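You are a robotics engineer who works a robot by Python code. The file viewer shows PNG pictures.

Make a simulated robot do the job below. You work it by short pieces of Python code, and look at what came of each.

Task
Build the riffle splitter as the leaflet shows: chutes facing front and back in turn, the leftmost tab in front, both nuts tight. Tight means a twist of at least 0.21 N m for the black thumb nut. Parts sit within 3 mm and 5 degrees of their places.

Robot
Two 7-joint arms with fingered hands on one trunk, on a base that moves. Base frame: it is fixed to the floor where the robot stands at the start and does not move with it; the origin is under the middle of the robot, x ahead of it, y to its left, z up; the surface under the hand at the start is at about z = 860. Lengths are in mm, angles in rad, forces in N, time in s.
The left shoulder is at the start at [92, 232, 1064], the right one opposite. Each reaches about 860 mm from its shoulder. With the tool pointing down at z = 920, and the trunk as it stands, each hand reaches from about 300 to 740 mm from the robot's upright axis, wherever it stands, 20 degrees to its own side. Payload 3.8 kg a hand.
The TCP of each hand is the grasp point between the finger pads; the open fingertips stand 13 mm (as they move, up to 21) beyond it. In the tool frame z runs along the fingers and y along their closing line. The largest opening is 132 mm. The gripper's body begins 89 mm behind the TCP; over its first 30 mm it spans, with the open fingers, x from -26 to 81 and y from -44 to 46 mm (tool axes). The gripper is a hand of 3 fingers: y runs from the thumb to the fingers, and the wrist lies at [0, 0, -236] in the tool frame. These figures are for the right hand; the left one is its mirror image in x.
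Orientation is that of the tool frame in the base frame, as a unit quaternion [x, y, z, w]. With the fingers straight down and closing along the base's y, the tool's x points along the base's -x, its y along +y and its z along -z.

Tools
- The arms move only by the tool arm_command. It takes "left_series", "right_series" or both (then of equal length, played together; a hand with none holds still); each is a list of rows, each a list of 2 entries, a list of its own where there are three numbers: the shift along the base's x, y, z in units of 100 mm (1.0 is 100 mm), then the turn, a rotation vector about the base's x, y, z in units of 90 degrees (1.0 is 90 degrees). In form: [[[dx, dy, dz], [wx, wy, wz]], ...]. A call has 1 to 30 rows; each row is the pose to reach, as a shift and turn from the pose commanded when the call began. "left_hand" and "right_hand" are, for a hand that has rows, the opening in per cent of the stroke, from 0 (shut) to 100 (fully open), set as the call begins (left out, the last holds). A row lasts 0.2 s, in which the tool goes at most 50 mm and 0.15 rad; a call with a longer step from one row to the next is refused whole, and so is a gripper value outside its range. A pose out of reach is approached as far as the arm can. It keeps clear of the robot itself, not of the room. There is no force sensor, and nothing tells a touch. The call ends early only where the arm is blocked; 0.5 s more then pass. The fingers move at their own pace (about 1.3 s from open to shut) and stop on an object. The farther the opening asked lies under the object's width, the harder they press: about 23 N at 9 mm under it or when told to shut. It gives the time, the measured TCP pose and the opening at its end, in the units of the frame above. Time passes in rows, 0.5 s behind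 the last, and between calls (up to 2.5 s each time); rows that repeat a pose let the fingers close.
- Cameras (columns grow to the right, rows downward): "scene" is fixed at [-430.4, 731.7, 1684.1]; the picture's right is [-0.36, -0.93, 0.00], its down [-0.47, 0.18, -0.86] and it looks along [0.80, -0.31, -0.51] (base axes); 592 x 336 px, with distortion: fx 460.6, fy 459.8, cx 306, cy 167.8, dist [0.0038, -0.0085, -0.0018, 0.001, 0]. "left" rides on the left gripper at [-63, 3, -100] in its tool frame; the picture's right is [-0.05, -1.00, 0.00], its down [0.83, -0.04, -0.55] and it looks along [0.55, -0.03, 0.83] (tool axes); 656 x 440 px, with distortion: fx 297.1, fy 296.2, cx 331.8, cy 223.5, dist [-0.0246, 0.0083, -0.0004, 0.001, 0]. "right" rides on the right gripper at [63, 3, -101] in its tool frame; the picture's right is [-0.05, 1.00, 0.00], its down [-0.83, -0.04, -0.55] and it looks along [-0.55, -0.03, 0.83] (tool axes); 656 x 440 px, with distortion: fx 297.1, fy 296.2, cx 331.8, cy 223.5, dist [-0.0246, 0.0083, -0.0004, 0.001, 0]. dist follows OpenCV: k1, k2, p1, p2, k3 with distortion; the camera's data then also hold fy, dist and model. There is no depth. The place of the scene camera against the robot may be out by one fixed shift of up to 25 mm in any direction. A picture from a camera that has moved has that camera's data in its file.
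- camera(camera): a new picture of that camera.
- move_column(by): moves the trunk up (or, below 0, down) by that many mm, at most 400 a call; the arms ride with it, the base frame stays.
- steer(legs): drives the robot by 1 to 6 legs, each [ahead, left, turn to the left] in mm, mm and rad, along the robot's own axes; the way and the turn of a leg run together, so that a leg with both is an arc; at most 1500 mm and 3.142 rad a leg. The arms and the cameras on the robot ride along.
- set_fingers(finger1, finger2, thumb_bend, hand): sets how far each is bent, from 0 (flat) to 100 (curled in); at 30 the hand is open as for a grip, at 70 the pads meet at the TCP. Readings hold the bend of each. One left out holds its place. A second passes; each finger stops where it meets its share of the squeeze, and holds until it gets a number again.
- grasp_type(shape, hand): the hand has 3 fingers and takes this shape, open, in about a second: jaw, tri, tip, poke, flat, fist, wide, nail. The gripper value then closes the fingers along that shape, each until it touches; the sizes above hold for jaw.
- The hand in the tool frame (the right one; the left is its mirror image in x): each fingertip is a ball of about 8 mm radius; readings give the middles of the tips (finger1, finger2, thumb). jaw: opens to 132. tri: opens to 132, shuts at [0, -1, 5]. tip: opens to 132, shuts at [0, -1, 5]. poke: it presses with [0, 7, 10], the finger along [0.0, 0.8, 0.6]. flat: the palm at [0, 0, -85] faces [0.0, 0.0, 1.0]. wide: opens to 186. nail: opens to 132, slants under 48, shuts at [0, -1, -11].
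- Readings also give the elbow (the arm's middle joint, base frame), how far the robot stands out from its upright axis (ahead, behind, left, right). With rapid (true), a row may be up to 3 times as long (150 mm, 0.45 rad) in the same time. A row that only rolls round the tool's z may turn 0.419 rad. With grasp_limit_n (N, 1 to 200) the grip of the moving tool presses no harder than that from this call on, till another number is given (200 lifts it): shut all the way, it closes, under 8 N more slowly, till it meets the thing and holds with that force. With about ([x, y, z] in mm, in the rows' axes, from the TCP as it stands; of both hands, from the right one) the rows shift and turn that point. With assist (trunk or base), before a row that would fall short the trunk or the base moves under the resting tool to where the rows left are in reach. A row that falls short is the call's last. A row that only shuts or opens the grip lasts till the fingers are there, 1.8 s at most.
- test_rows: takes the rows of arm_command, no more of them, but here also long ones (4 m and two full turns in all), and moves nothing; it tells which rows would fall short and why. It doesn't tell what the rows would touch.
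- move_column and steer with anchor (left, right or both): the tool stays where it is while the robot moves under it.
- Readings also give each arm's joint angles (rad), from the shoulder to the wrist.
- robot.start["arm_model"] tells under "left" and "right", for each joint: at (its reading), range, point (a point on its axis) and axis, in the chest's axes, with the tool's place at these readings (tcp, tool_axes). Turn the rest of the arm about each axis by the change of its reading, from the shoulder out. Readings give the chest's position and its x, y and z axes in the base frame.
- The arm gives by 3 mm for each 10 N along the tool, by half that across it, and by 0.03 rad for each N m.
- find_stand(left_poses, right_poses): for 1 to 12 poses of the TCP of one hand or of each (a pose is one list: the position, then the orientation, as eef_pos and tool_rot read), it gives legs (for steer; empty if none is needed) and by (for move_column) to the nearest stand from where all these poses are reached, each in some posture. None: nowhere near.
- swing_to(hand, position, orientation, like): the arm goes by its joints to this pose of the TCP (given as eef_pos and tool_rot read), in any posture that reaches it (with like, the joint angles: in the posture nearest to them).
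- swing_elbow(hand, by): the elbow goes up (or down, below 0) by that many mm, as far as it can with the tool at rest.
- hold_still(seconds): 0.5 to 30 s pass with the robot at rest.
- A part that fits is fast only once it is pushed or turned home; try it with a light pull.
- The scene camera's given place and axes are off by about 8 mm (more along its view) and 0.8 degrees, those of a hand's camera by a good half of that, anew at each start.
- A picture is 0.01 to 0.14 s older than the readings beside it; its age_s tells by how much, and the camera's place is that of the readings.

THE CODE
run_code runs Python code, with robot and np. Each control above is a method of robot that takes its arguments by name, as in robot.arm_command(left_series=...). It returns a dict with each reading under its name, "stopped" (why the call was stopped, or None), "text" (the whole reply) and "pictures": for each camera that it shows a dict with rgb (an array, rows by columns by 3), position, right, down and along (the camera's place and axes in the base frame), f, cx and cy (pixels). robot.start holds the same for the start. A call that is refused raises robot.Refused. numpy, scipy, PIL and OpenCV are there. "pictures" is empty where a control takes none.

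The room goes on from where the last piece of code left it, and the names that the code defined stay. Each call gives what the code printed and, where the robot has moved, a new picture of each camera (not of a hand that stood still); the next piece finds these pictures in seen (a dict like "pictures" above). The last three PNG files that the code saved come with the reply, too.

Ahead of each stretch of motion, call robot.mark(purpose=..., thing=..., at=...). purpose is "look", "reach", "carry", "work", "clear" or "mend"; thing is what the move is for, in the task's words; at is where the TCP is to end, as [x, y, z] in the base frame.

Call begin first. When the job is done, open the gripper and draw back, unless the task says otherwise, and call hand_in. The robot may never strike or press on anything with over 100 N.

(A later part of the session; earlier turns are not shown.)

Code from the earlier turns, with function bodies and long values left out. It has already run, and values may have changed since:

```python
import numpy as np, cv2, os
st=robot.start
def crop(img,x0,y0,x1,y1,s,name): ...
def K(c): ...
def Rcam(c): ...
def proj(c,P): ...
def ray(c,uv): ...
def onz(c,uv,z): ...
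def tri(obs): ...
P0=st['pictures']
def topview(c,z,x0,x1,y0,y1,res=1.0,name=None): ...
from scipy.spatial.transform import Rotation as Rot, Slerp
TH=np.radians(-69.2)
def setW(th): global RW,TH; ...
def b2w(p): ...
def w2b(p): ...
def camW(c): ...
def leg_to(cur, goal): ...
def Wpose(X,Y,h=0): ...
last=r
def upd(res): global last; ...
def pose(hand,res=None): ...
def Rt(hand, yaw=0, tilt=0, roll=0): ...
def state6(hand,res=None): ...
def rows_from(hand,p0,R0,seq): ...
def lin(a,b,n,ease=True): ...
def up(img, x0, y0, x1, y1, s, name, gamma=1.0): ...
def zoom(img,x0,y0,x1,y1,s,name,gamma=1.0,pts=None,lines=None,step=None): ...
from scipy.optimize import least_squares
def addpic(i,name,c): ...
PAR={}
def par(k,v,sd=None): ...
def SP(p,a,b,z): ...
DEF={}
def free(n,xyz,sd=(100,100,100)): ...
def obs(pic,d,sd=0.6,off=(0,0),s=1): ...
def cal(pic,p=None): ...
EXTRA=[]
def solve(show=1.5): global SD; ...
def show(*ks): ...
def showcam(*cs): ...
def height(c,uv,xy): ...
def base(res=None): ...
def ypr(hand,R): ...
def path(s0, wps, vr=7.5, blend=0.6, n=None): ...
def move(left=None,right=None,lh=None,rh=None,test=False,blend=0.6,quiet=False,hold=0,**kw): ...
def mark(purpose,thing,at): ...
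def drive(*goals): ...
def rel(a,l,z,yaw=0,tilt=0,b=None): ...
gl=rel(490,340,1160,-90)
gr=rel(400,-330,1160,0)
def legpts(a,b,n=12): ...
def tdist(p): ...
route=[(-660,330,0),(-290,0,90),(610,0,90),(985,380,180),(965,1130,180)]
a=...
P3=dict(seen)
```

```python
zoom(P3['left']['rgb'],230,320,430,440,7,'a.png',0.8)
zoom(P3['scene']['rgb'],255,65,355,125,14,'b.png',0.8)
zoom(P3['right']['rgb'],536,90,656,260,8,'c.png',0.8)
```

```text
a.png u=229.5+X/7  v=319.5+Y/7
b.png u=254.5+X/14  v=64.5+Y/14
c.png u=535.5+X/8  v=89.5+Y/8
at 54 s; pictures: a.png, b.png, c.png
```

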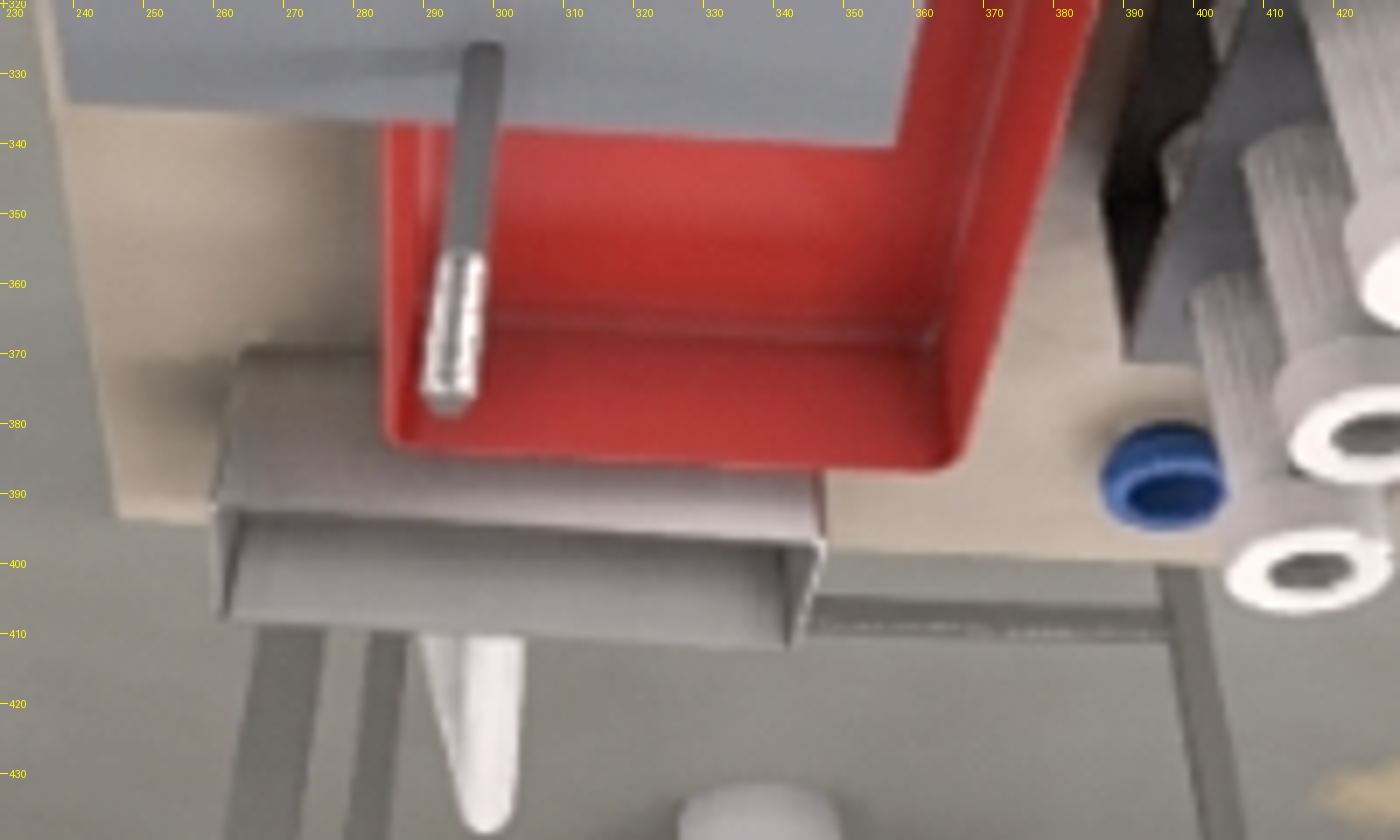

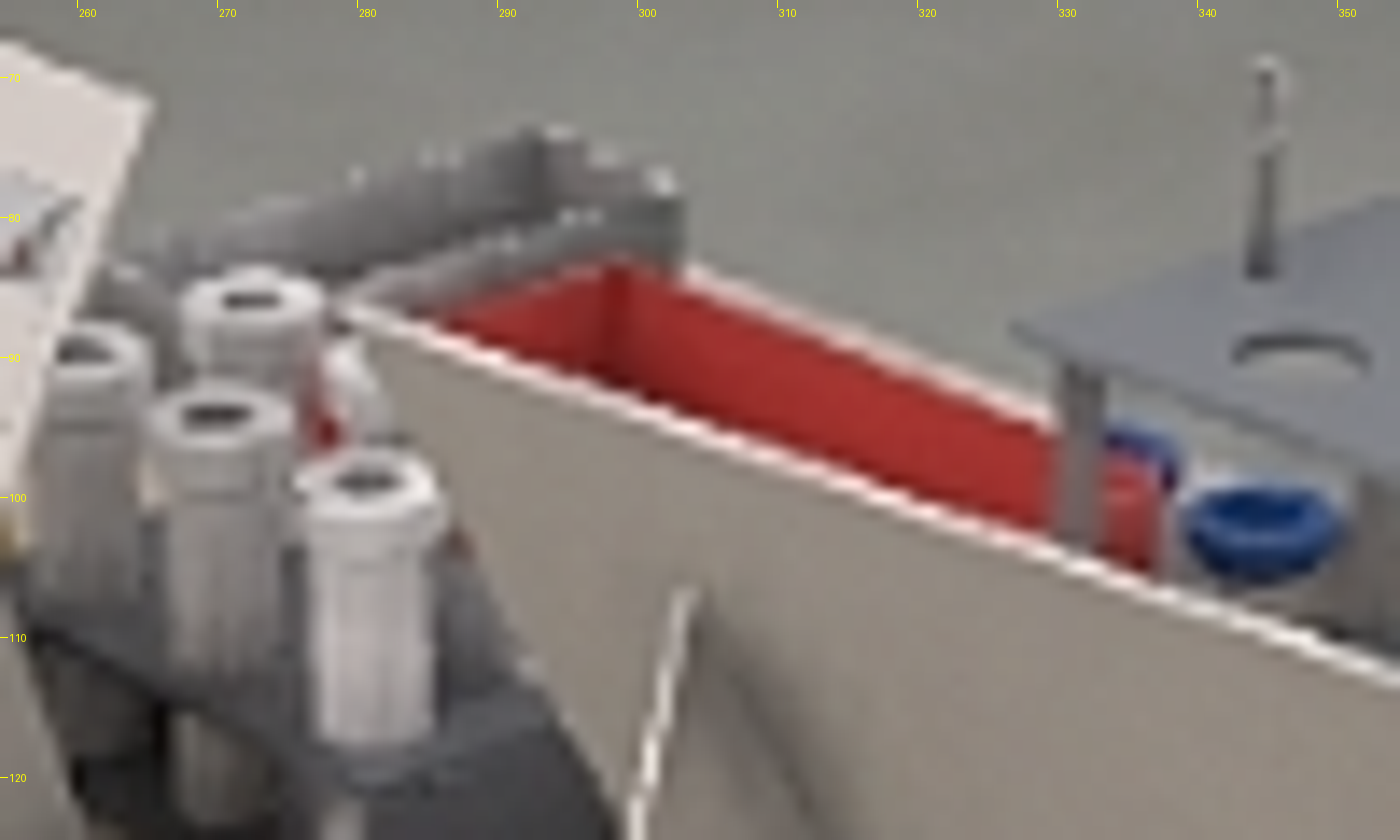

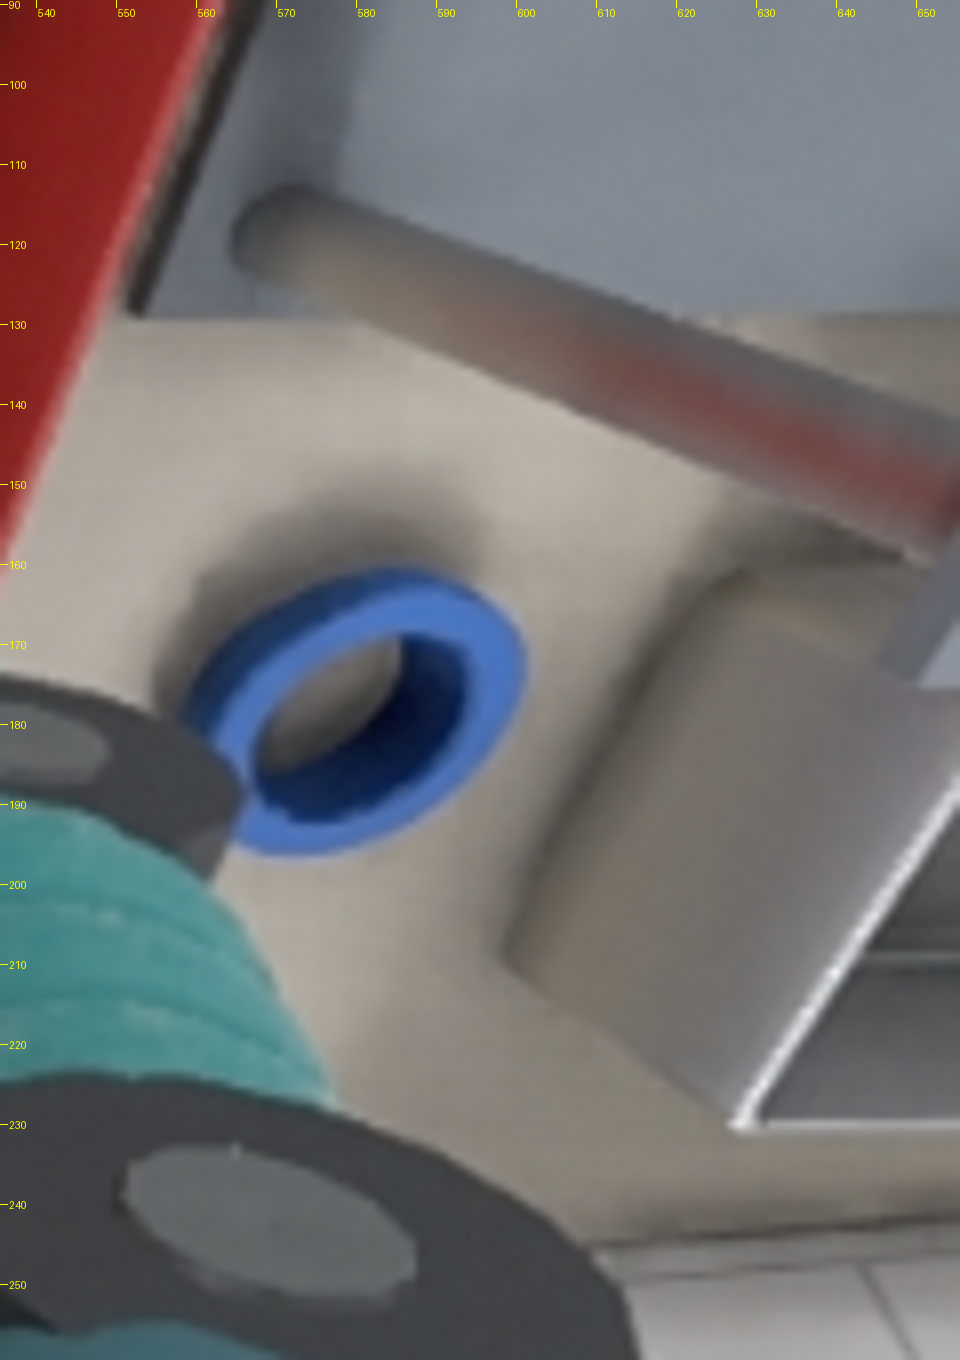

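```python
for k,v in dict(pl=95,pw=35,zpan=920,Ax=345,Ay=850,Bx=490,By=1480).items(): par(k,v,40)
par('Ayaw',0,0.1); par('Byaw',0,0.1)
def RP(x,y,yaw,a,b,z):
    c,s=np.cos(yaw),np.sin(yaw); return np.array([x+c*a-s*b,y+s*a+c*b,z])
for fa,sa in (('F',-1),('B',1)):
  for fb,sb in (('R',-1),('L',1)):
    DEF['A'+fa+fb]=lambda p,sa=sa,sb=sb:RP(p['Ax'],p['Ay'],p['Ayaw'],sa*p['pw'],sb*p['pl'],p['zpan'])
    DEF['B'+fa+fb]=lambda p,sa=sa,sb=sb:RP(p['Bx'],p['By'],p['Byaw'],sa*p['pl'],sb*p['pw'],p['zpan'])
obs('l3',dict(ABR=(444,182),AFR=(950,234),ABL=(179,1244),AFL=(553,1266)),off=(369.5,59.5),s=7)
obs('r3',dict(AFL=(733,1127)),off=(535.5,89.5),s=8)
obs('r0',dict(ABR=(295,510),AFR=(735,405),ABL=(483,1037)),1.0,off=(409.5,284.5),s=10)
obs('r3',dict(BFL=(350,1198),BFR=(815,1197)),off=(164.5,-.5),s=7)
obs('l3',dict(BBR=(213,505),BFR=(826,542),BFL=(793,650),BBL=(217,618)),0.8,off=(229.5,319.5),s=7)
obs('s3',dict(BBR=(684,197),BBL=(545,127)),1.0,off=(254.5,64.5),s=14)
for n,xyz in dict(gFR=(420,800,997),gFL=(420,1060,997),gBR=(583,810,997),tBL=(635,1560,860),ring1=(370,1010,870),postL=(500,1040,1064),postR=(500,833,1064)).items(): free(n,xyz)
obs('l3',dict(gFR=(402.7,127),gBR=(208.5,111.5),gFL=(357.4,340.3),tBL=(246.3,393.4),ring1=(396,253.5),postL=(293.3,377),postR=(298,178)),0.8)
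obs('r3',dict(gFL=(650.3,175.4),ring1=(581.3,179.3)),0.8)
obs('s3',dict(gFL=(326.7,87.5),gFR=(384,109),gBR=(408.5,98),postL=(345,69),postR=(393,84.5)),0.8)
obs('r0',dict(gBR=(336.5,414),gFR=(431,397)),1.0)
EXTRA.append(lambda p:[(p['tBL.2']-p['zt'])/0.5,(p['gFR.2']-p['gFL.2'])/0.5,(p['gFR.2']-p['gBR.2'])/0.5])
solve()
show(*'pl pw zpan Ax Ay Ayaw Bx By Byaw zt cx cy bi'.split()); showcam('scene','left','right')
for n in 'gFR gFL gBR tBL postL postR'.split(): print(n,DEF[n](PAR))
print('leaf2 bottom',onz(cal('l3'),[(481,230),(529,83)],860))
print('red tray',onz(cal('r3'),[(304,35),(313,190)],915),onz(cal('r3'),[(304,35),(313,190)],900))
AM=st['arm_model']
def fk(hand,q):
    m=AM[hand]; R=np.eye(3); t=np.zeros(3); pts_=[]
    for i in range(7):
        a=np.array(m['axis'][i]); a=a/np.linalg.norm(a); p=np.array(m['point'][i])
        pts_.append(R@p+t)
        Ri=Rot.from_rotvec(a*(q[i]-m['at'][i])).as_matrix()
        t=t+R@(p-Ri@p); R=R@Ri
    return R@np.array(m['tcp'])+t,R@np.array(m['tool_axes']).T,np.array(pts_)
def chest(res=None):
    res=res or last
    return b2w(res['chest position']),RW.T@np.array(res['chest axes']).T
def ik(hand,s6,q0=None,ch=None):
    cp,cR=ch or chest(); q0=np.array(last[hand+'_joint angles'] if q0 is None else q0)
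    rg=np.array(AM[hand]['range']); Rg=Rt(hand,*s6[3:6])
    def f(q):
        p,R,_=fk(hand,q)
        return np.r_[(cp+cR@p-s6[:3]),300*Rot.from_matrix(cR@R@Rg.T).as_rotvec(),1.0*(q-q0)]
    s=least_squares(f,np.clip(q0,rg[:,0]+1e-3,rg[:,1]-1e-3),bounds=(rg[:,0],rg[:,1]))
    return s.x,np.linalg.norm(s.fun[:6]),cp+fk(hand,s.x)[2]@cR.T
for h in ('left','right'):
    p,R,_=fk(h,last[h+'_joint angles']); cp,cR=chest(); print(h,cp+cR@p,pose(h)[0])
with np.printoptions(precision=2):
    print(ik('left',np.array([PAR['Ax'],PAR['Ay'],900,90,0,0])))
    print(ik('right',np.array([PAR['Bx'],PAR['By'],900,180,0,0])))
```

```text
res s3 gFR [-1.7  0.2]
  res r0 gBR [0.5 1.8]
cost 33.9 n 214
pl=98.4±0.5, pw=38.7±0.3, zpan=912.2±2.1, Ax=336.5±0.9, Ay=887.7±0.9, Ayaw=-0.0019±0.0043, Bx=490.6±1.8, By=1474.3±1.9, Byaw=-0.0252±0.0099, zt=860.7±2.0, cx=-138.6±1.1, cy=958.4±1.0, bi=101.6±0.5
scene_t0=11.7±6.4, scene_t1=5.9±4.8, scene_t2=-1.4±3.6, scene_r0=-0.0088±0.0029, scene_r1=-0.0004±0.0037, scene_r2=0.0021±0.0019
left_t0=1.2±1.7, left_t1=0.6±1.6, left_t2=2.8±1.6, left_r0=-0.0014±0.0027, left_r1=0.0031±0.0036, left_r2=-0.0063±0.0030
right_t0=2.2±1.5, right_t1=0.3±1.5, right_t2=-2.1±1.9, right_r0=-0.0017±0.0019, right_r1=0.0060±0.0026, right_r2=-0.0054±0.0025
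gFR [419.3 811.8 998.1]
gFL [ 419.  1103.   998.3]
gBR [579.  812.3 997.9]
tBL [ 639.7 1552.2  860.7]
postL [ 499.9 1081.3 1066. ]
postR [ 499.1  833.3 1066.3]
leaf2 bottom [[224.4 997.7 860. ]
 [244.2 782.8 860. ]]
red tray [[ 524.5 1402.2  915. ]
 [ 366.8 1402.1  915. ]] [[ 524.3 1403.3  900. ]
 [ 359.  1403.3  900. ]]
left [ 478.6  808.9 1148.8] [ 478.   808.1 1147.9]
right [ 466.6 1381.4 1130.3] [ 467.4 1381.4 1130.2]
(array([ 2.32,  1.12, -1.79,  1.3 , -1.18,  1.45,  0.57]), np.float64(0.0026208123930819287), array([[ 888.21,  974.88, 1039.07],
       [ 860.7 ,  915.24, 1060.45],
       [ 788.68,  859.48, 1092.74],
       [ 601.08,  750.53, 1161.61],
       [ 505.58,  779.29, 1161.22],
       [ 336.54,  887.74, 1136.37],
       [ 336.53,  887.73, 1081.31]]))
(array([ 2.24,  1.72, -1.62,  2.03, -1.29,  1.5 ,  2.36]), np.float64(0.005560778363331911), array([[ 879.28, 1322.56, 1039.07],
       [ 848.45, 1380.99, 1059.  ],
       [ 818.58, 1469.1 , 1085.61],
       [ 721.08, 1664.5 , 1149.61],
       [ 633.36, 1617.01, 1150.79],
       [ 490.67, 1474.26, 1136.33],
       [ 490.63, 1474.26, 1081.36]]))
at 54 s; pictures: none, as the robot has not moved
```

```python
def pct(mm): return float(np.clip(mm/1.32,0,100))
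mark('reach','the two pans',[336.5,887.7,897])
gl=[([375,868,1125,90,0,0],40),([336.5,887.7,1010,90,0,0],35)]
gr=[([490.6,1474.3,1000,179,0,0],35)]
move(left=gl,right=gr,test=True)
move(left=gl,right=gr,lh=pct(98),rh=pct(94))
print(b2w(last['left_elbow']),last['left_fingertips'],last['right_fingertips'],last['left_bend'])
```

```text
test 8 rows: every row is in reach
left 8 rows [ 337.5  887.9 1010.3   90.4   -0.4   -0. ] err [ 1.   0.2  0.3  0.4 -0.4 -0. ] open 96.1 t 55.8
right 8 rows [ 492.2 1473.7  999.   179.    -0.     0.3] err [ 1.6 -0.6 -1.  -0.  -0.   0.3] open 93.6 t 55.8
[ 608.2  770.2 1202.4] [[-11.7, 57.6, 4.6], [12.2, 57.5, 5.4], [0.5, -57.6, 3.6]] [[12.3, 55.0, 5.5], [-11.7, 54.4, 6.0], [-1.5, -56.3, 3.7]] [40.0, 40.0, 41.0]
at 56 s; pictures: scene, right, left
```

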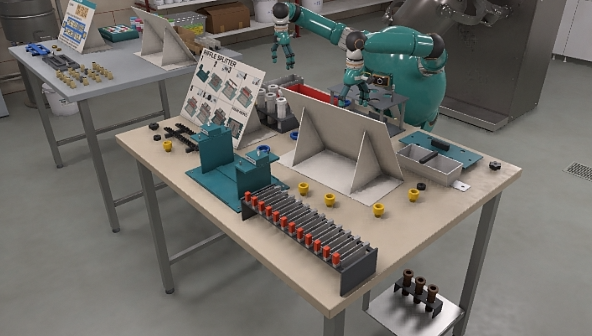

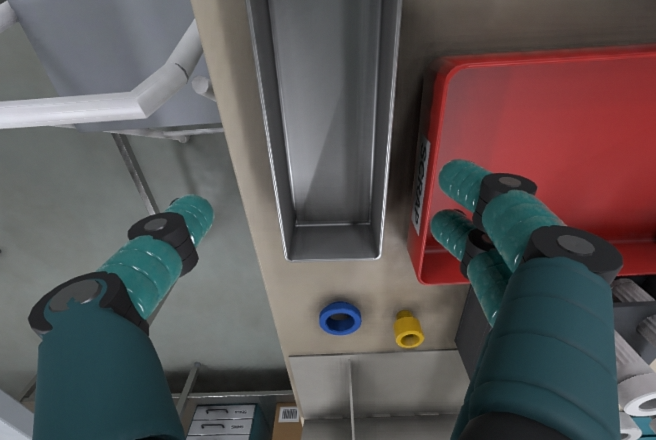

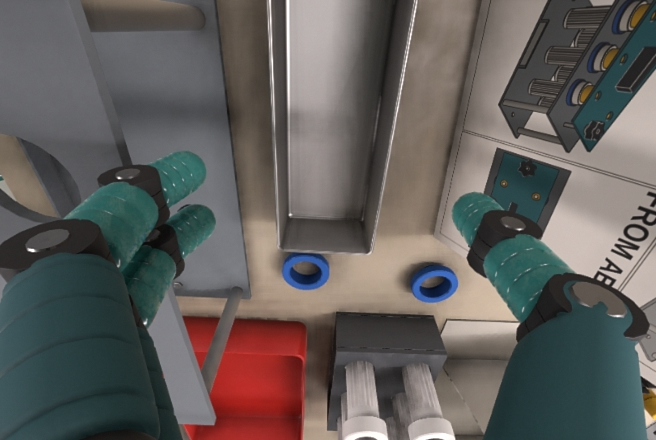

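```python
P4=dict(seen); RES4=last
addpic('l4','left',P4['left']); addpic('r4','right',P4['right'])
zoom(P4['left']['rgb'],0,120,240,360,5,'a.png',0.8)
zoom(P4['left']['rgb'],240,0,480,320,4,'b.png',0.8)
zoom(P4['right']['rgb'],230,0,470,360,4,'c.png',0.8)
def intool(hand,c,res):
    p,R=pose(hand,res); d=dict(c); d['position']=(c['position']-p)@R
    for k in ('right','down','along'): d[k]=c[k]@R
    return d
def onplane(c,uv,ax,val):
    d=ray(c,uv); t=(val-c['position'][ax])/d[:,ax]; return c['position']+d*t[:,None]
CT={h:intool(h,cal((h,camW(P4[h]))),RES4) for h in ('left','right')}
print(CT['left']['position'],CT['right']['position'])
print(proj(CT['left'],last['left_fingertips']),proj(CT['right'],last['right_fingertips']))
for x in (-20,-22,-24): print(x,onplane(CT['left'],[(57,239),(97,174),(47,240),(126,174)],0,x))
```

```text
a.png u=-0.5+X/5  v=119.5+Y/5
b.png u=239.5+X/4  v=-0.5+Y/4
c.png u=229.5+X/4  v=-0.5+Y/4
[-61.4   2.5 -98.2] [  62.4    6.6 -102.9]
[[178.4 174.1]
 [192.3 225.1]
 [469.9 217.4]] [[460.2 170.9]
 [447.9 220.9]
 [191.  213.9]]
-20 [[-20.   59.8 -47.6]
 [-20.   72.1 -15.3]
 [-20.   61.5 -48.1]
 [-20.   63.8 -14.3]]
-22 [[-22.   57.  -50. ]
 [-22.   68.8 -19.3]
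 [-22.   58.7 -50.5]
 [-22.   60.9 -18.4]]
-24 [[-24.   54.2 -52.5]
 [-24.   65.4 -23.3]
 [-24.   55.8 -52.9]
 [-24.   57.9 -22.4]]
at 56 s; pictures: a.png, b.png, c.png
```

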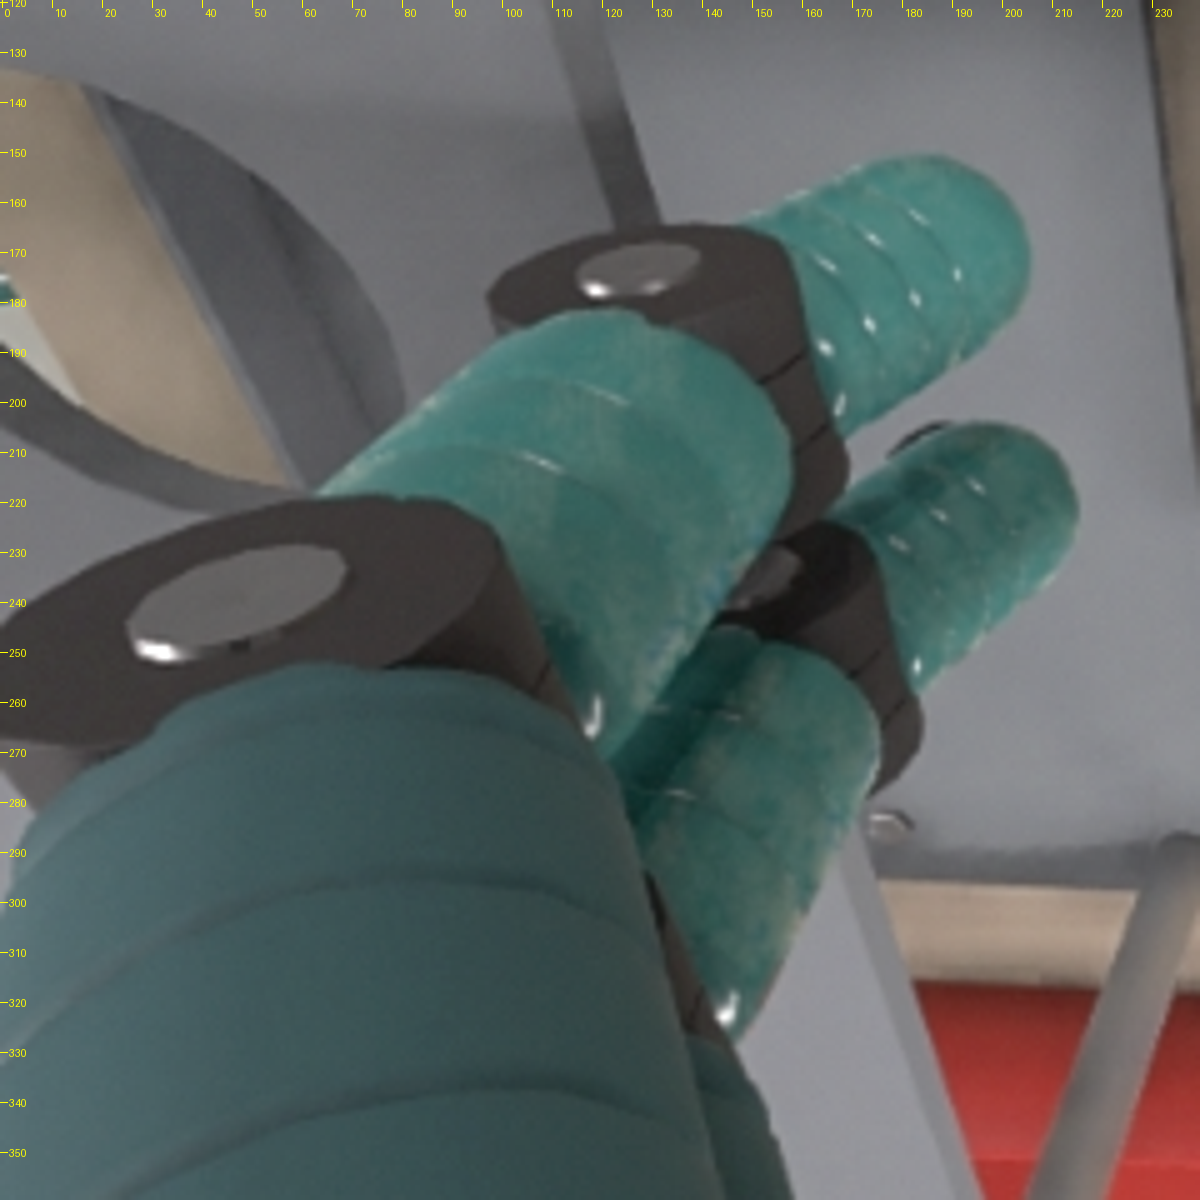

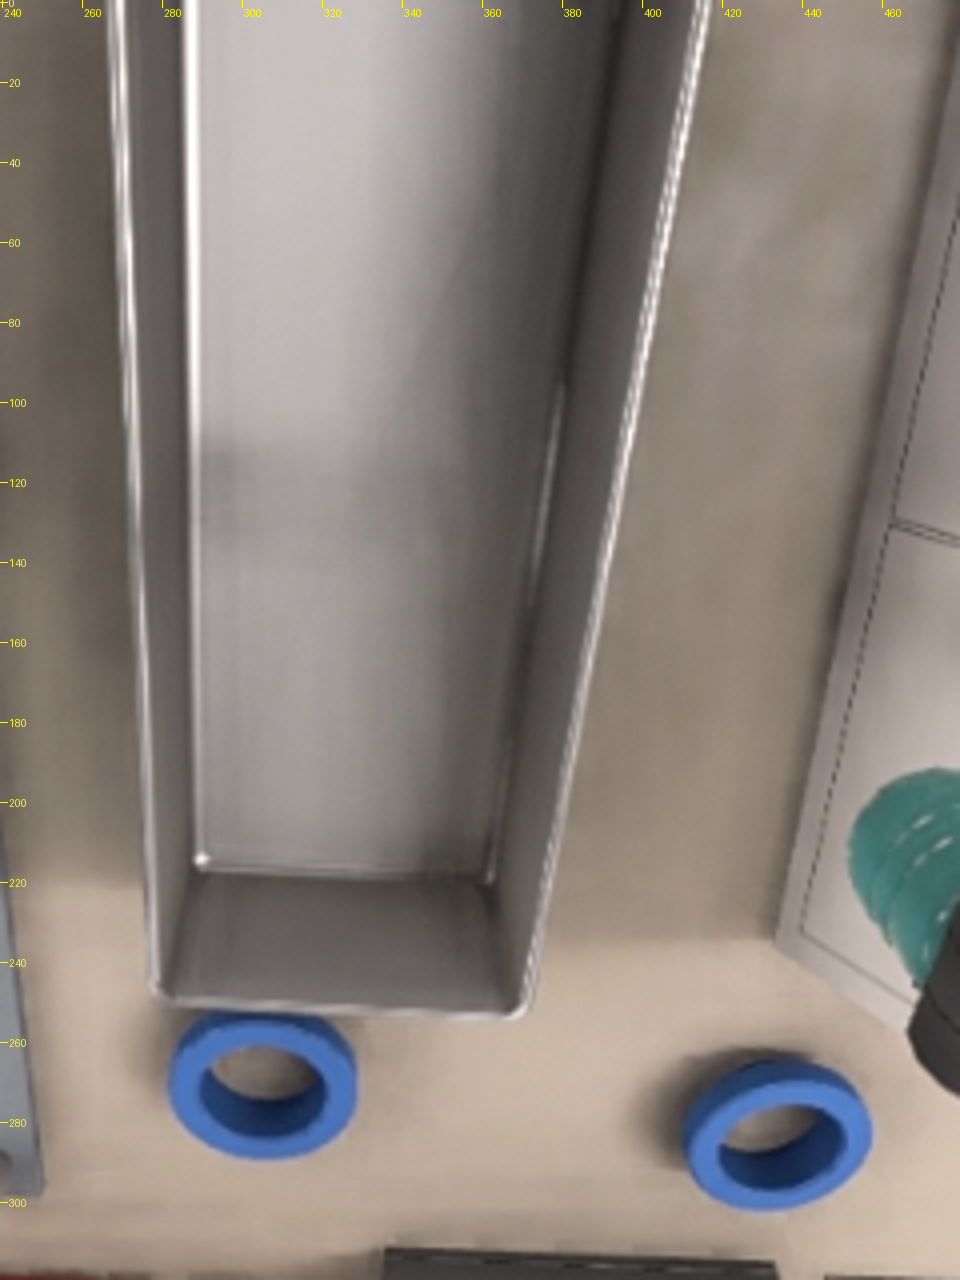

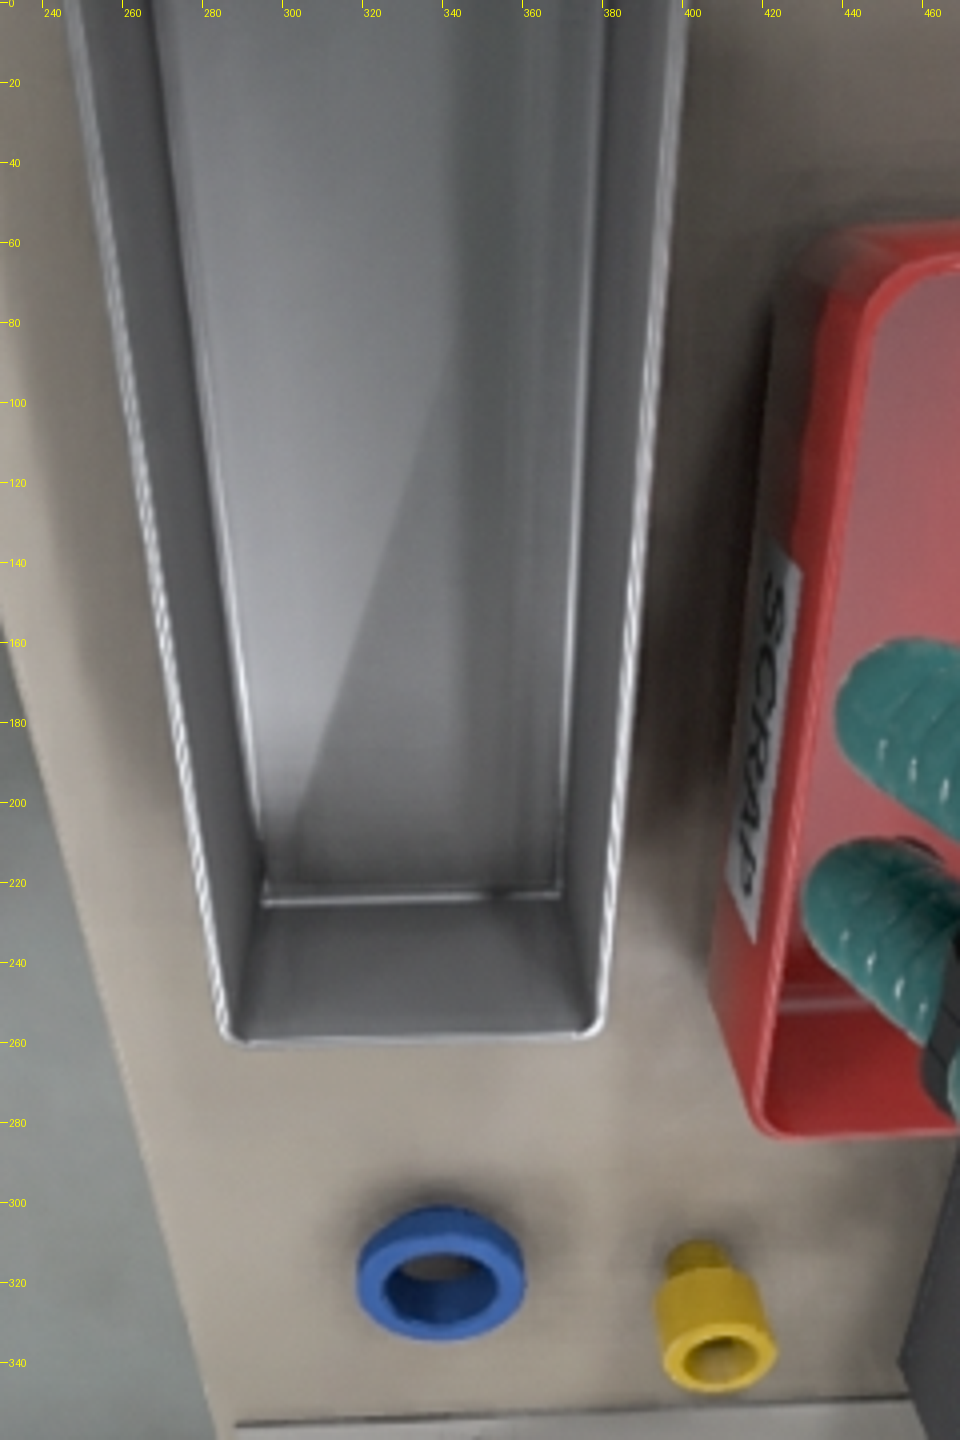

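```python
LINES=[]
def lineobs(pic,n1,n2,uvs,sd=0.6,off=(0,0),s=1):
    uv=np.array(uvs,float).reshape(-1,2)/s+np.array(off)
    def f(p):
        c=cal(pic,p); nrm=np.cross(DEF[n1](p)-c['position'],DEF[n2](p)-c['position']); nrm/=np.linalg.norm(nrm)
        return ray(c,uv)@nrm*c['f']/sd
    EXTRA.append(f)
obs('l4',dict(ABL=(157,1000),AFL=(527,1019),ring1=(262,1088)),off=(239.5,-.5),s=4)
lineobs('l4','ABR','ABL',[(117,20),(136,500)],off=(239.5,-.5),s=4)
lineobs('l4','AFR','AFL',[(701,20),(617,500)],off=(239.5,-.5),s=4)
obs('r4',dict(BFL=(226,1044),BFR=(598,1036)),off=(229.5,-.5),s=4)
lineobs('r4','BBL','BFL',[(78,20),(147,500)],off=(229.5,-.5),s=4)
lineobs('r4','BBR','BFR',[(679,20),(641,500)],off=(229.5,-.5),s=4)
free('ring3',(290,1470,870)); free('cap3',(290,1410,895)); free('ring2',(240,1020,870))
obs('r4',dict(ring3=(441,1286),cap3=(719,1357)),off=(229.5,-.5),s=4)
obs('r3',dict(ring3=(270,240),cap3=(322,253.5)),1.0)
obs('l4',dict(ring2=(782,1145)),off=(239.5,-.5),s=4)
obs('l3',dict(ring3=(396.3,389.5),ring2=(479,265)),1.0)
solve()
show(*'pl pw zpan Ax Ay Ayaw Bx By Byaw zt cx cy bi'.split()); showcam('scene','left','right')
print(tri([(cal('r3'),(313.5,195)),(cal('r4'),(419,281))]))
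for z in (905,915): print(onz(cal('r4'),[(419,279),(443,80)],z))
```

```text
res s3 gFR [-1.6  0.2]
  res r0 gBR [0.5 1.7]
cost 38.6 n 238
pl=98.1±0.4, pw=38.8±0.2, zpan=913.4±1.9, Ax=336.3±0.8, Ay=887.2±0.8, Ayaw=0.0012±0.0033, Bx=489.5±1.5, By=1472.0±1.3, Byaw=-0.0362±0.0037, zt=860.9±2.0, cx=-138.1±1.0, cy=958.5±1.0, bi=101.8±0.4
scene_t0=12.8±6.3, scene_t1=5.7±4.6, scene_t2=-0.7±3.4, scene_r0=-0.0087±0.0028, scene_r1=-0.0010±0.0036, scene_r2=0.0019±0.0018
left_t0=0.3±1.2, left_t1=0.2±1.4, left_t2=2.8±1.5, left_r0=-0.0024±0.0023, left_r1=0.0058±0.0028, left_r2=-0.0060±0.0026
right_t0=1.9±1.4, right_t1=0.9±1.4, right_t2=-2.1±1.8, right_r0=-0.0019±0.0017, right_r1=0.0074±0.0023, right_r2=-0.0058±0.0023
(array([ 357.9, 1400.6,  911.2]), [array([ 0.7, -0.7]), array([-0.9,  1. ])])
[[ 355.3 1398.   905. ]
 [ 522.6 1400.2  905. ]]
[[ 365.4 1401.5  915. ]
 [ 524.2 1403.5  915. ]]
at 56 s; pictures: none, as the robot has not moved
```

```python
move(left=[([336.0,887.2,903,90,0,0],18)],right=[([489.5,1474,903,178,0,0],18)])
def grip(left=None,right=None,n=1,**kw):
    a={}
    if left is not None: a.update(left_series=[[[0,0,0],[0,0,0]]]*n,left_hand=left)
    if right is not None: a.update(right_series=[[[0,0,0],[0,0,0]]]*n,right_hand=right)
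    res=upd(robot.arm_command(**a,**kw))
    for h in ('left','right'):
        if h+'_series' in a: print(h,state6(h),'open',res[h+'_opening'],res[h+'_fingertips'],res['stopped'],'t',res['time_s'])
    return res
print(b2w(last['left_elbow']))
if not last['stopped']: grip(left=0,right=0)
```

```text
left 8 rows [336.2 886.9 902.6  89.8   0.5  -0.1] err [ 0.2 -0.3 -0.4 -0.2  0.5 -0.1] open 96.1 t 57.8
right 8 rows [ 488.1 1472.3  902.8  178.    -0.3   -0.2] err [-1.4 -1.7 -0.2  0.  -0.3 -0.2] open 93.6 t 57.8
[ 601.5  753.1 1163.2]
left [336.3 886.9 902.7  89.8   0.5  -0.1] open 74.0 [[-11.3, 45.3, 4.8], [11.9, 44.7, 4.9], [0.7, -46.4, 4.4]] None t 59.6
right [ 488.  1472.3  902.8  178.    -0.3   -0.2] open 73.5 [[11.3, 45.6, 5.6], [-12.5, 45.1, 5.1], [-0.2, -46.3, 4.1]] None t 59.6
at 60 s; pictures: scene, right, left
```

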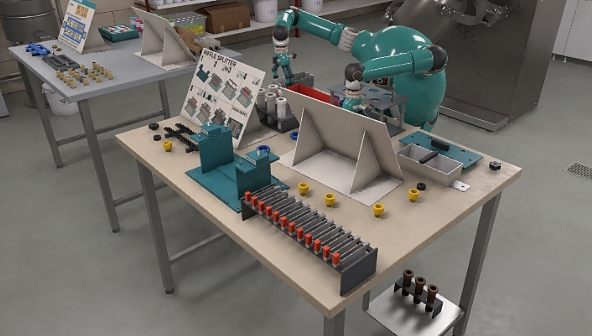

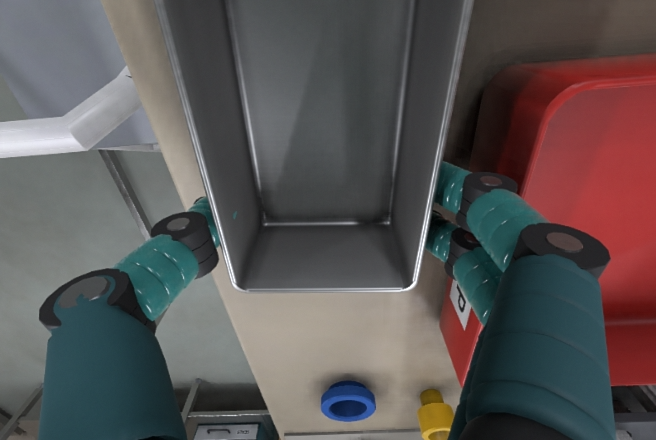

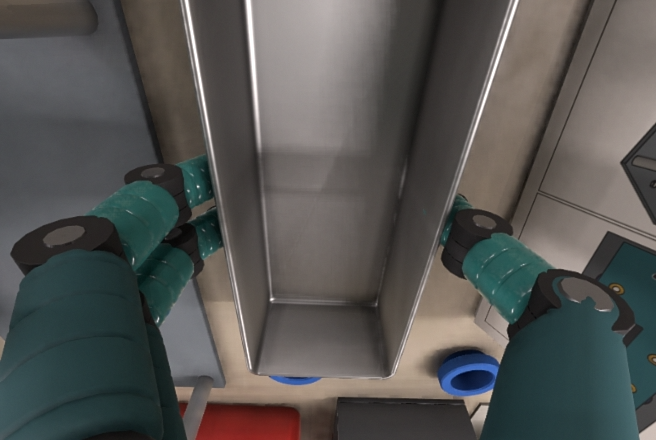

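```python
P5=dict(seen); RES5=last
addpic('l5','left',P5['left']); addpic('r5','right',P5['right'])
for pic in ('r5','l5'):
    c=cal(pic); n='B' if pic=='r5' else 'A'
    print(pic,c['position'],c['along'],proj(c,[DEF[n+k](PAR) for k in ('FL','FR','BL','BR')]).ravel(),proj(c,[DEF[k](PAR) for k in ('ring3','ring2','cap3')]).ravel())
print(onz(cal('r5'),[(237,291),(415,290),(158,0),(472,0)],913))
zoom(P5['scene']['rgb'],250,55,330,115,14,'a.png',0.8)
zoom(P4['scene']['rgb'],250,55,330,115,14,'b.png',0.8)
zoom(P5['right']['rgb'],120,0,520,440,3,'c.png',0.8)
print(P5['right']['age_s'])
```

```text
r5 [ 549.9 1464.8 1006.9] [-0.6  0.  -0.8] [ 266.1  368.3  404.1  365.3  104.2 -187.1  501.2 -215. ] [346.  405.6 798.1 418.1 437.8 432.7]
l5 [ 338.9  825.8 1000.3] [-0.   0.6 -0.8] [ 390.6  375.7  578.9 -215.8  249.3  371.2  128.8 -259.7] [357.  511.8 473.2 379.1 372.2 516.6]
[[ 454.8 1515.   913. ]
 [ 449.4 1435.4  913. ]
 [ 559.8 1508.8  913. ]
 [ 553.5 1428.8  913. ]]
a.png u=249.5+X/14  v=54.5+Y/14
b.png u=249.5+X/14  v=54.5+Y/14
c.png u=119.5+X/3  v=-0.5+Y/3
0.031
at 60 s; pictures: a.png, b.png, c.png
```

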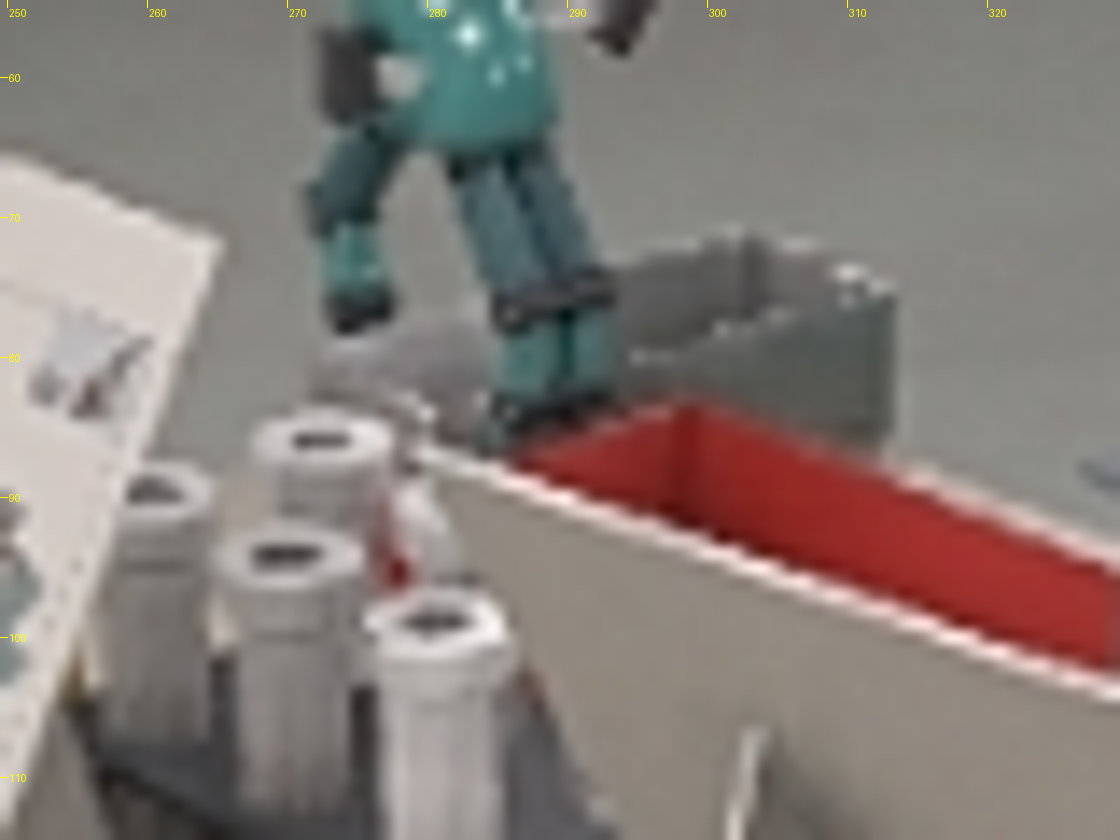

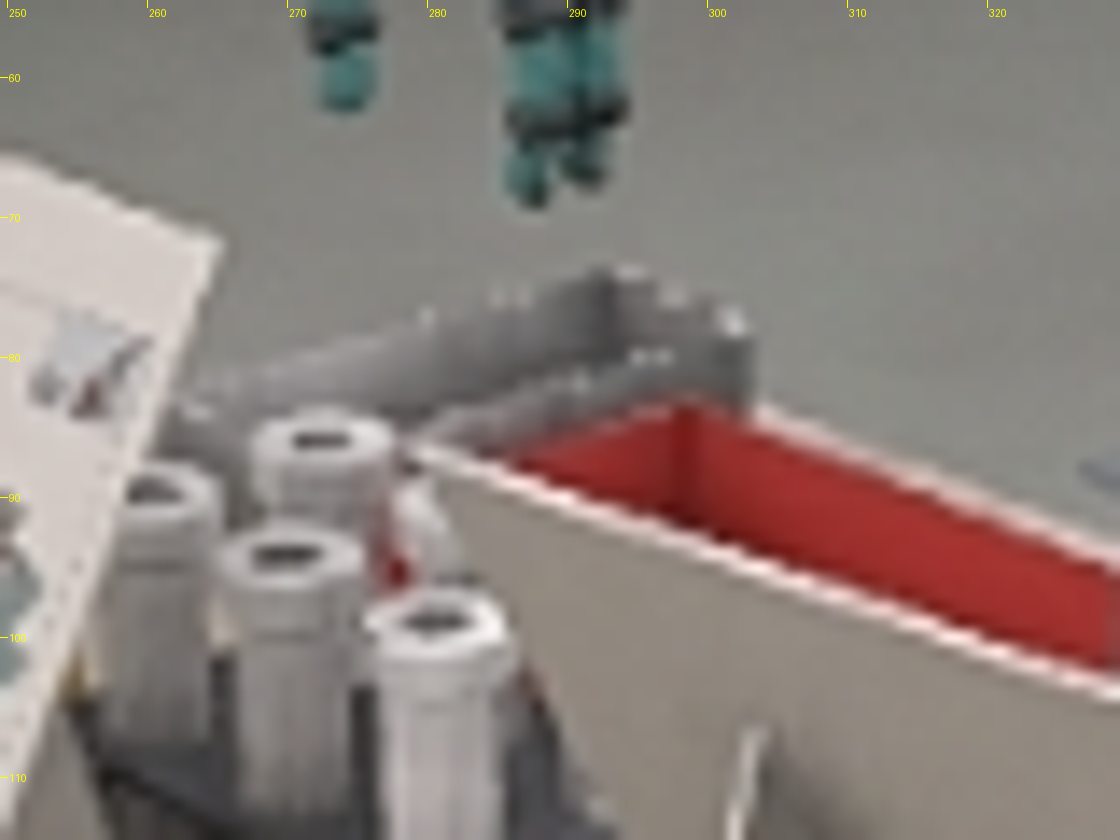

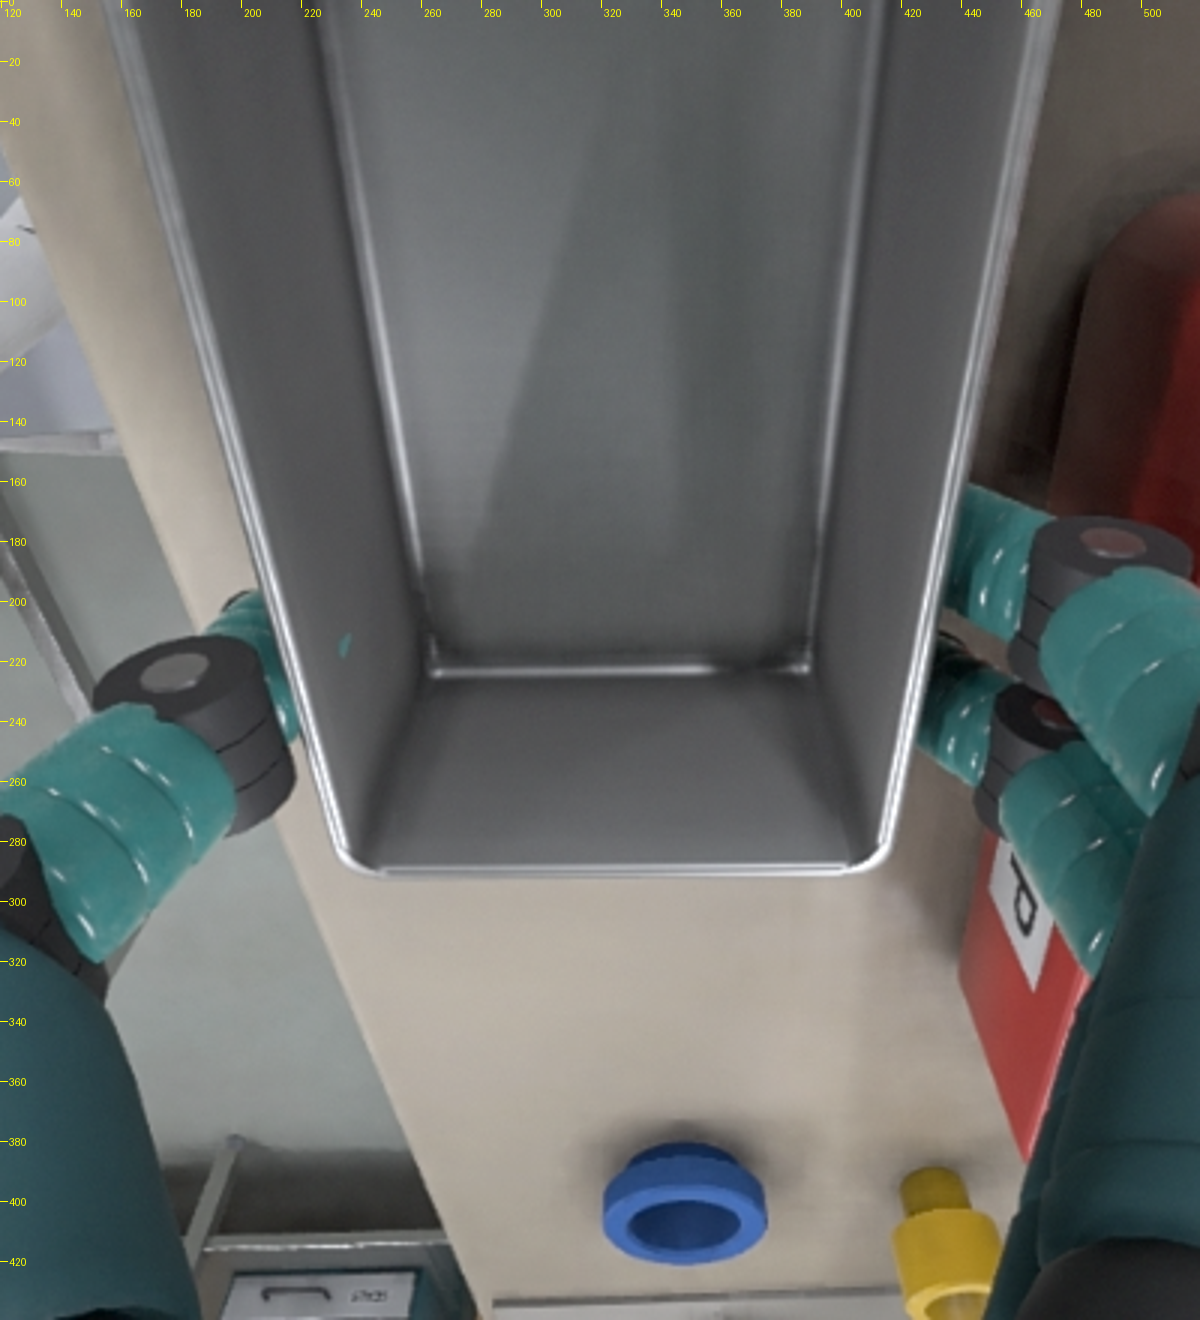

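```python
mark('mend','pan',[550,1469.2,903])
grip(right=pct(90))
move(right=[([550,1469.6,903,176.5,0,0],20)])
c=cal(('right',camW(robot.camera(camera='right')['pictures']['right'])))
print(proj(c,[[454.8,1515,913],[449.4,1435.4,913]]))
```

```text
right [ 488.  1472.2  902.9  178.    -0.3   -0.2] open 87.9 [[11.9, 52.3, 6.3], [-11.6, 53.1, 5.1], [0.0, -53.5, 4.2]] None t 60.8
right 5 rows [ 549.9 1470.9  903.9  176.8    0.2   -0.1] err [-0.1  1.3  0.9  0.3  0.2 -0.1] open 87.9 t 62.3
[[266.  368.7]
 [407.1 366.2]]
at 62 s; pictures: scene, right
```

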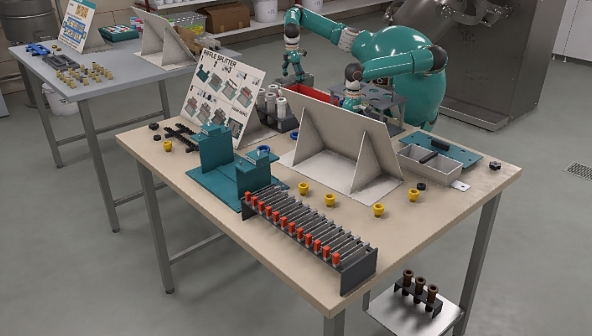

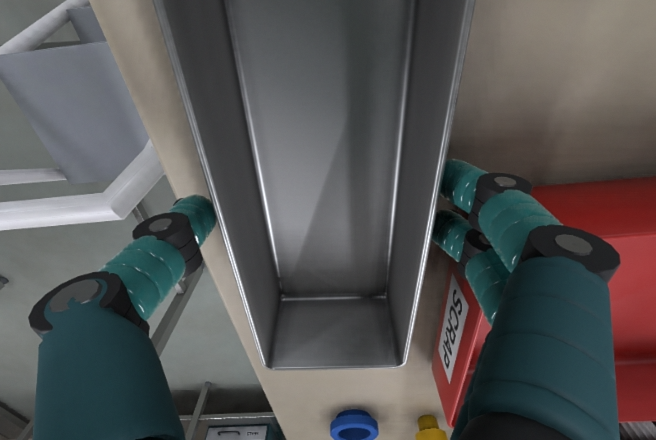

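```python
grip(right=0)
mark('carry','the two pans',[-138,958,910])
sl=state6('left'); sr=state6('right')
gl=[([336,887,950,90,0,0],18),([336,887,1135,90,0,0],40),(rel(470,320,1145,-90),40)]
gr=[([550,1470,950,177,0,0],18),([548,1468,1000,180,0,0],35),(rel(460,-270,1110,90),40)]
t=move(left=gl,right=gr,test=True)
if 'every row' in t['text']: move(left=gl,right=gr)
print(last['left_joint angles'],last['right_joint angles'])
```

```text
right [ 549.7 1471.1  903.6  176.7    0.1   -0.2] open 76.9 [[11.8, 45.8, 6.4], [-12.4, 47.7, 5.3], [-0.1, -46.4, 3.8]] None t 63.4
test 18 rows: every row is in reach
left 18 rows [ 486.   819.6 1146.4   91.5    0.1    0.3] err [ 0.6 -0.2  1.4 -0.   0.1  0.3] open 73.8 t 67.5
right 18 rows [ 479.6 1410.3 1110.3  271.1    0.2    0.2] err [-0.4  0.4  0.3 -0.4  0.2  0.2] open 73.5 t 67.5
[2.826, 1.445, -1.703, 1.459, -1.045, 2.012, 0.646] [2.519, 1.429, -1.321, 1.634, -1.072, 2.014, 0.885]
at 67 s; pictures: scene, right, left
```

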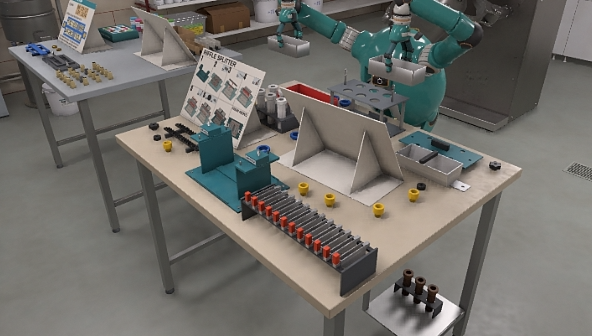

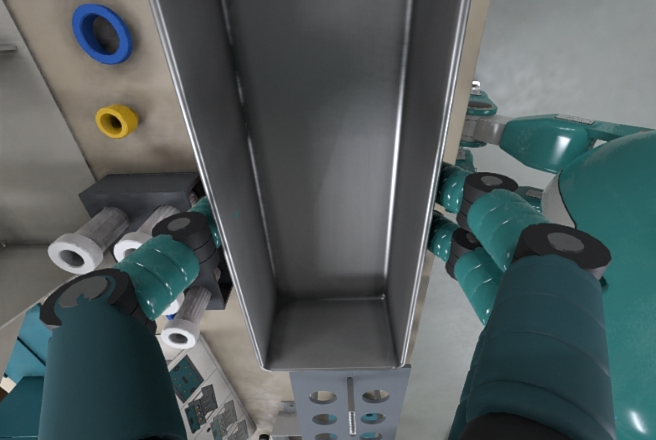

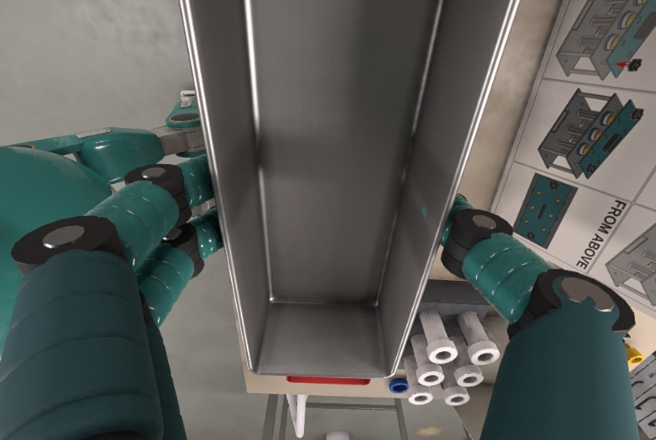

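```python
drive((1060,980,180),(1030,380,180),(610,-30,90),(-290,-30,90),(-665,340,0),(-640,930,0))
print(state6('left'),state6('right'),last['left_opening'],last['right_opening'])
```

```text
base [-645.9  909.9    0.4] stopped None cut short: leg 3, 5 t 99.2
[-177.4 1232.3 1145.9  -89.5   -0.1    0.2] [-181.3  640.5 1109.9   90.6    0.1    0.1] 73.0 73.0
at 99 s; pictures: scene, right, left
```

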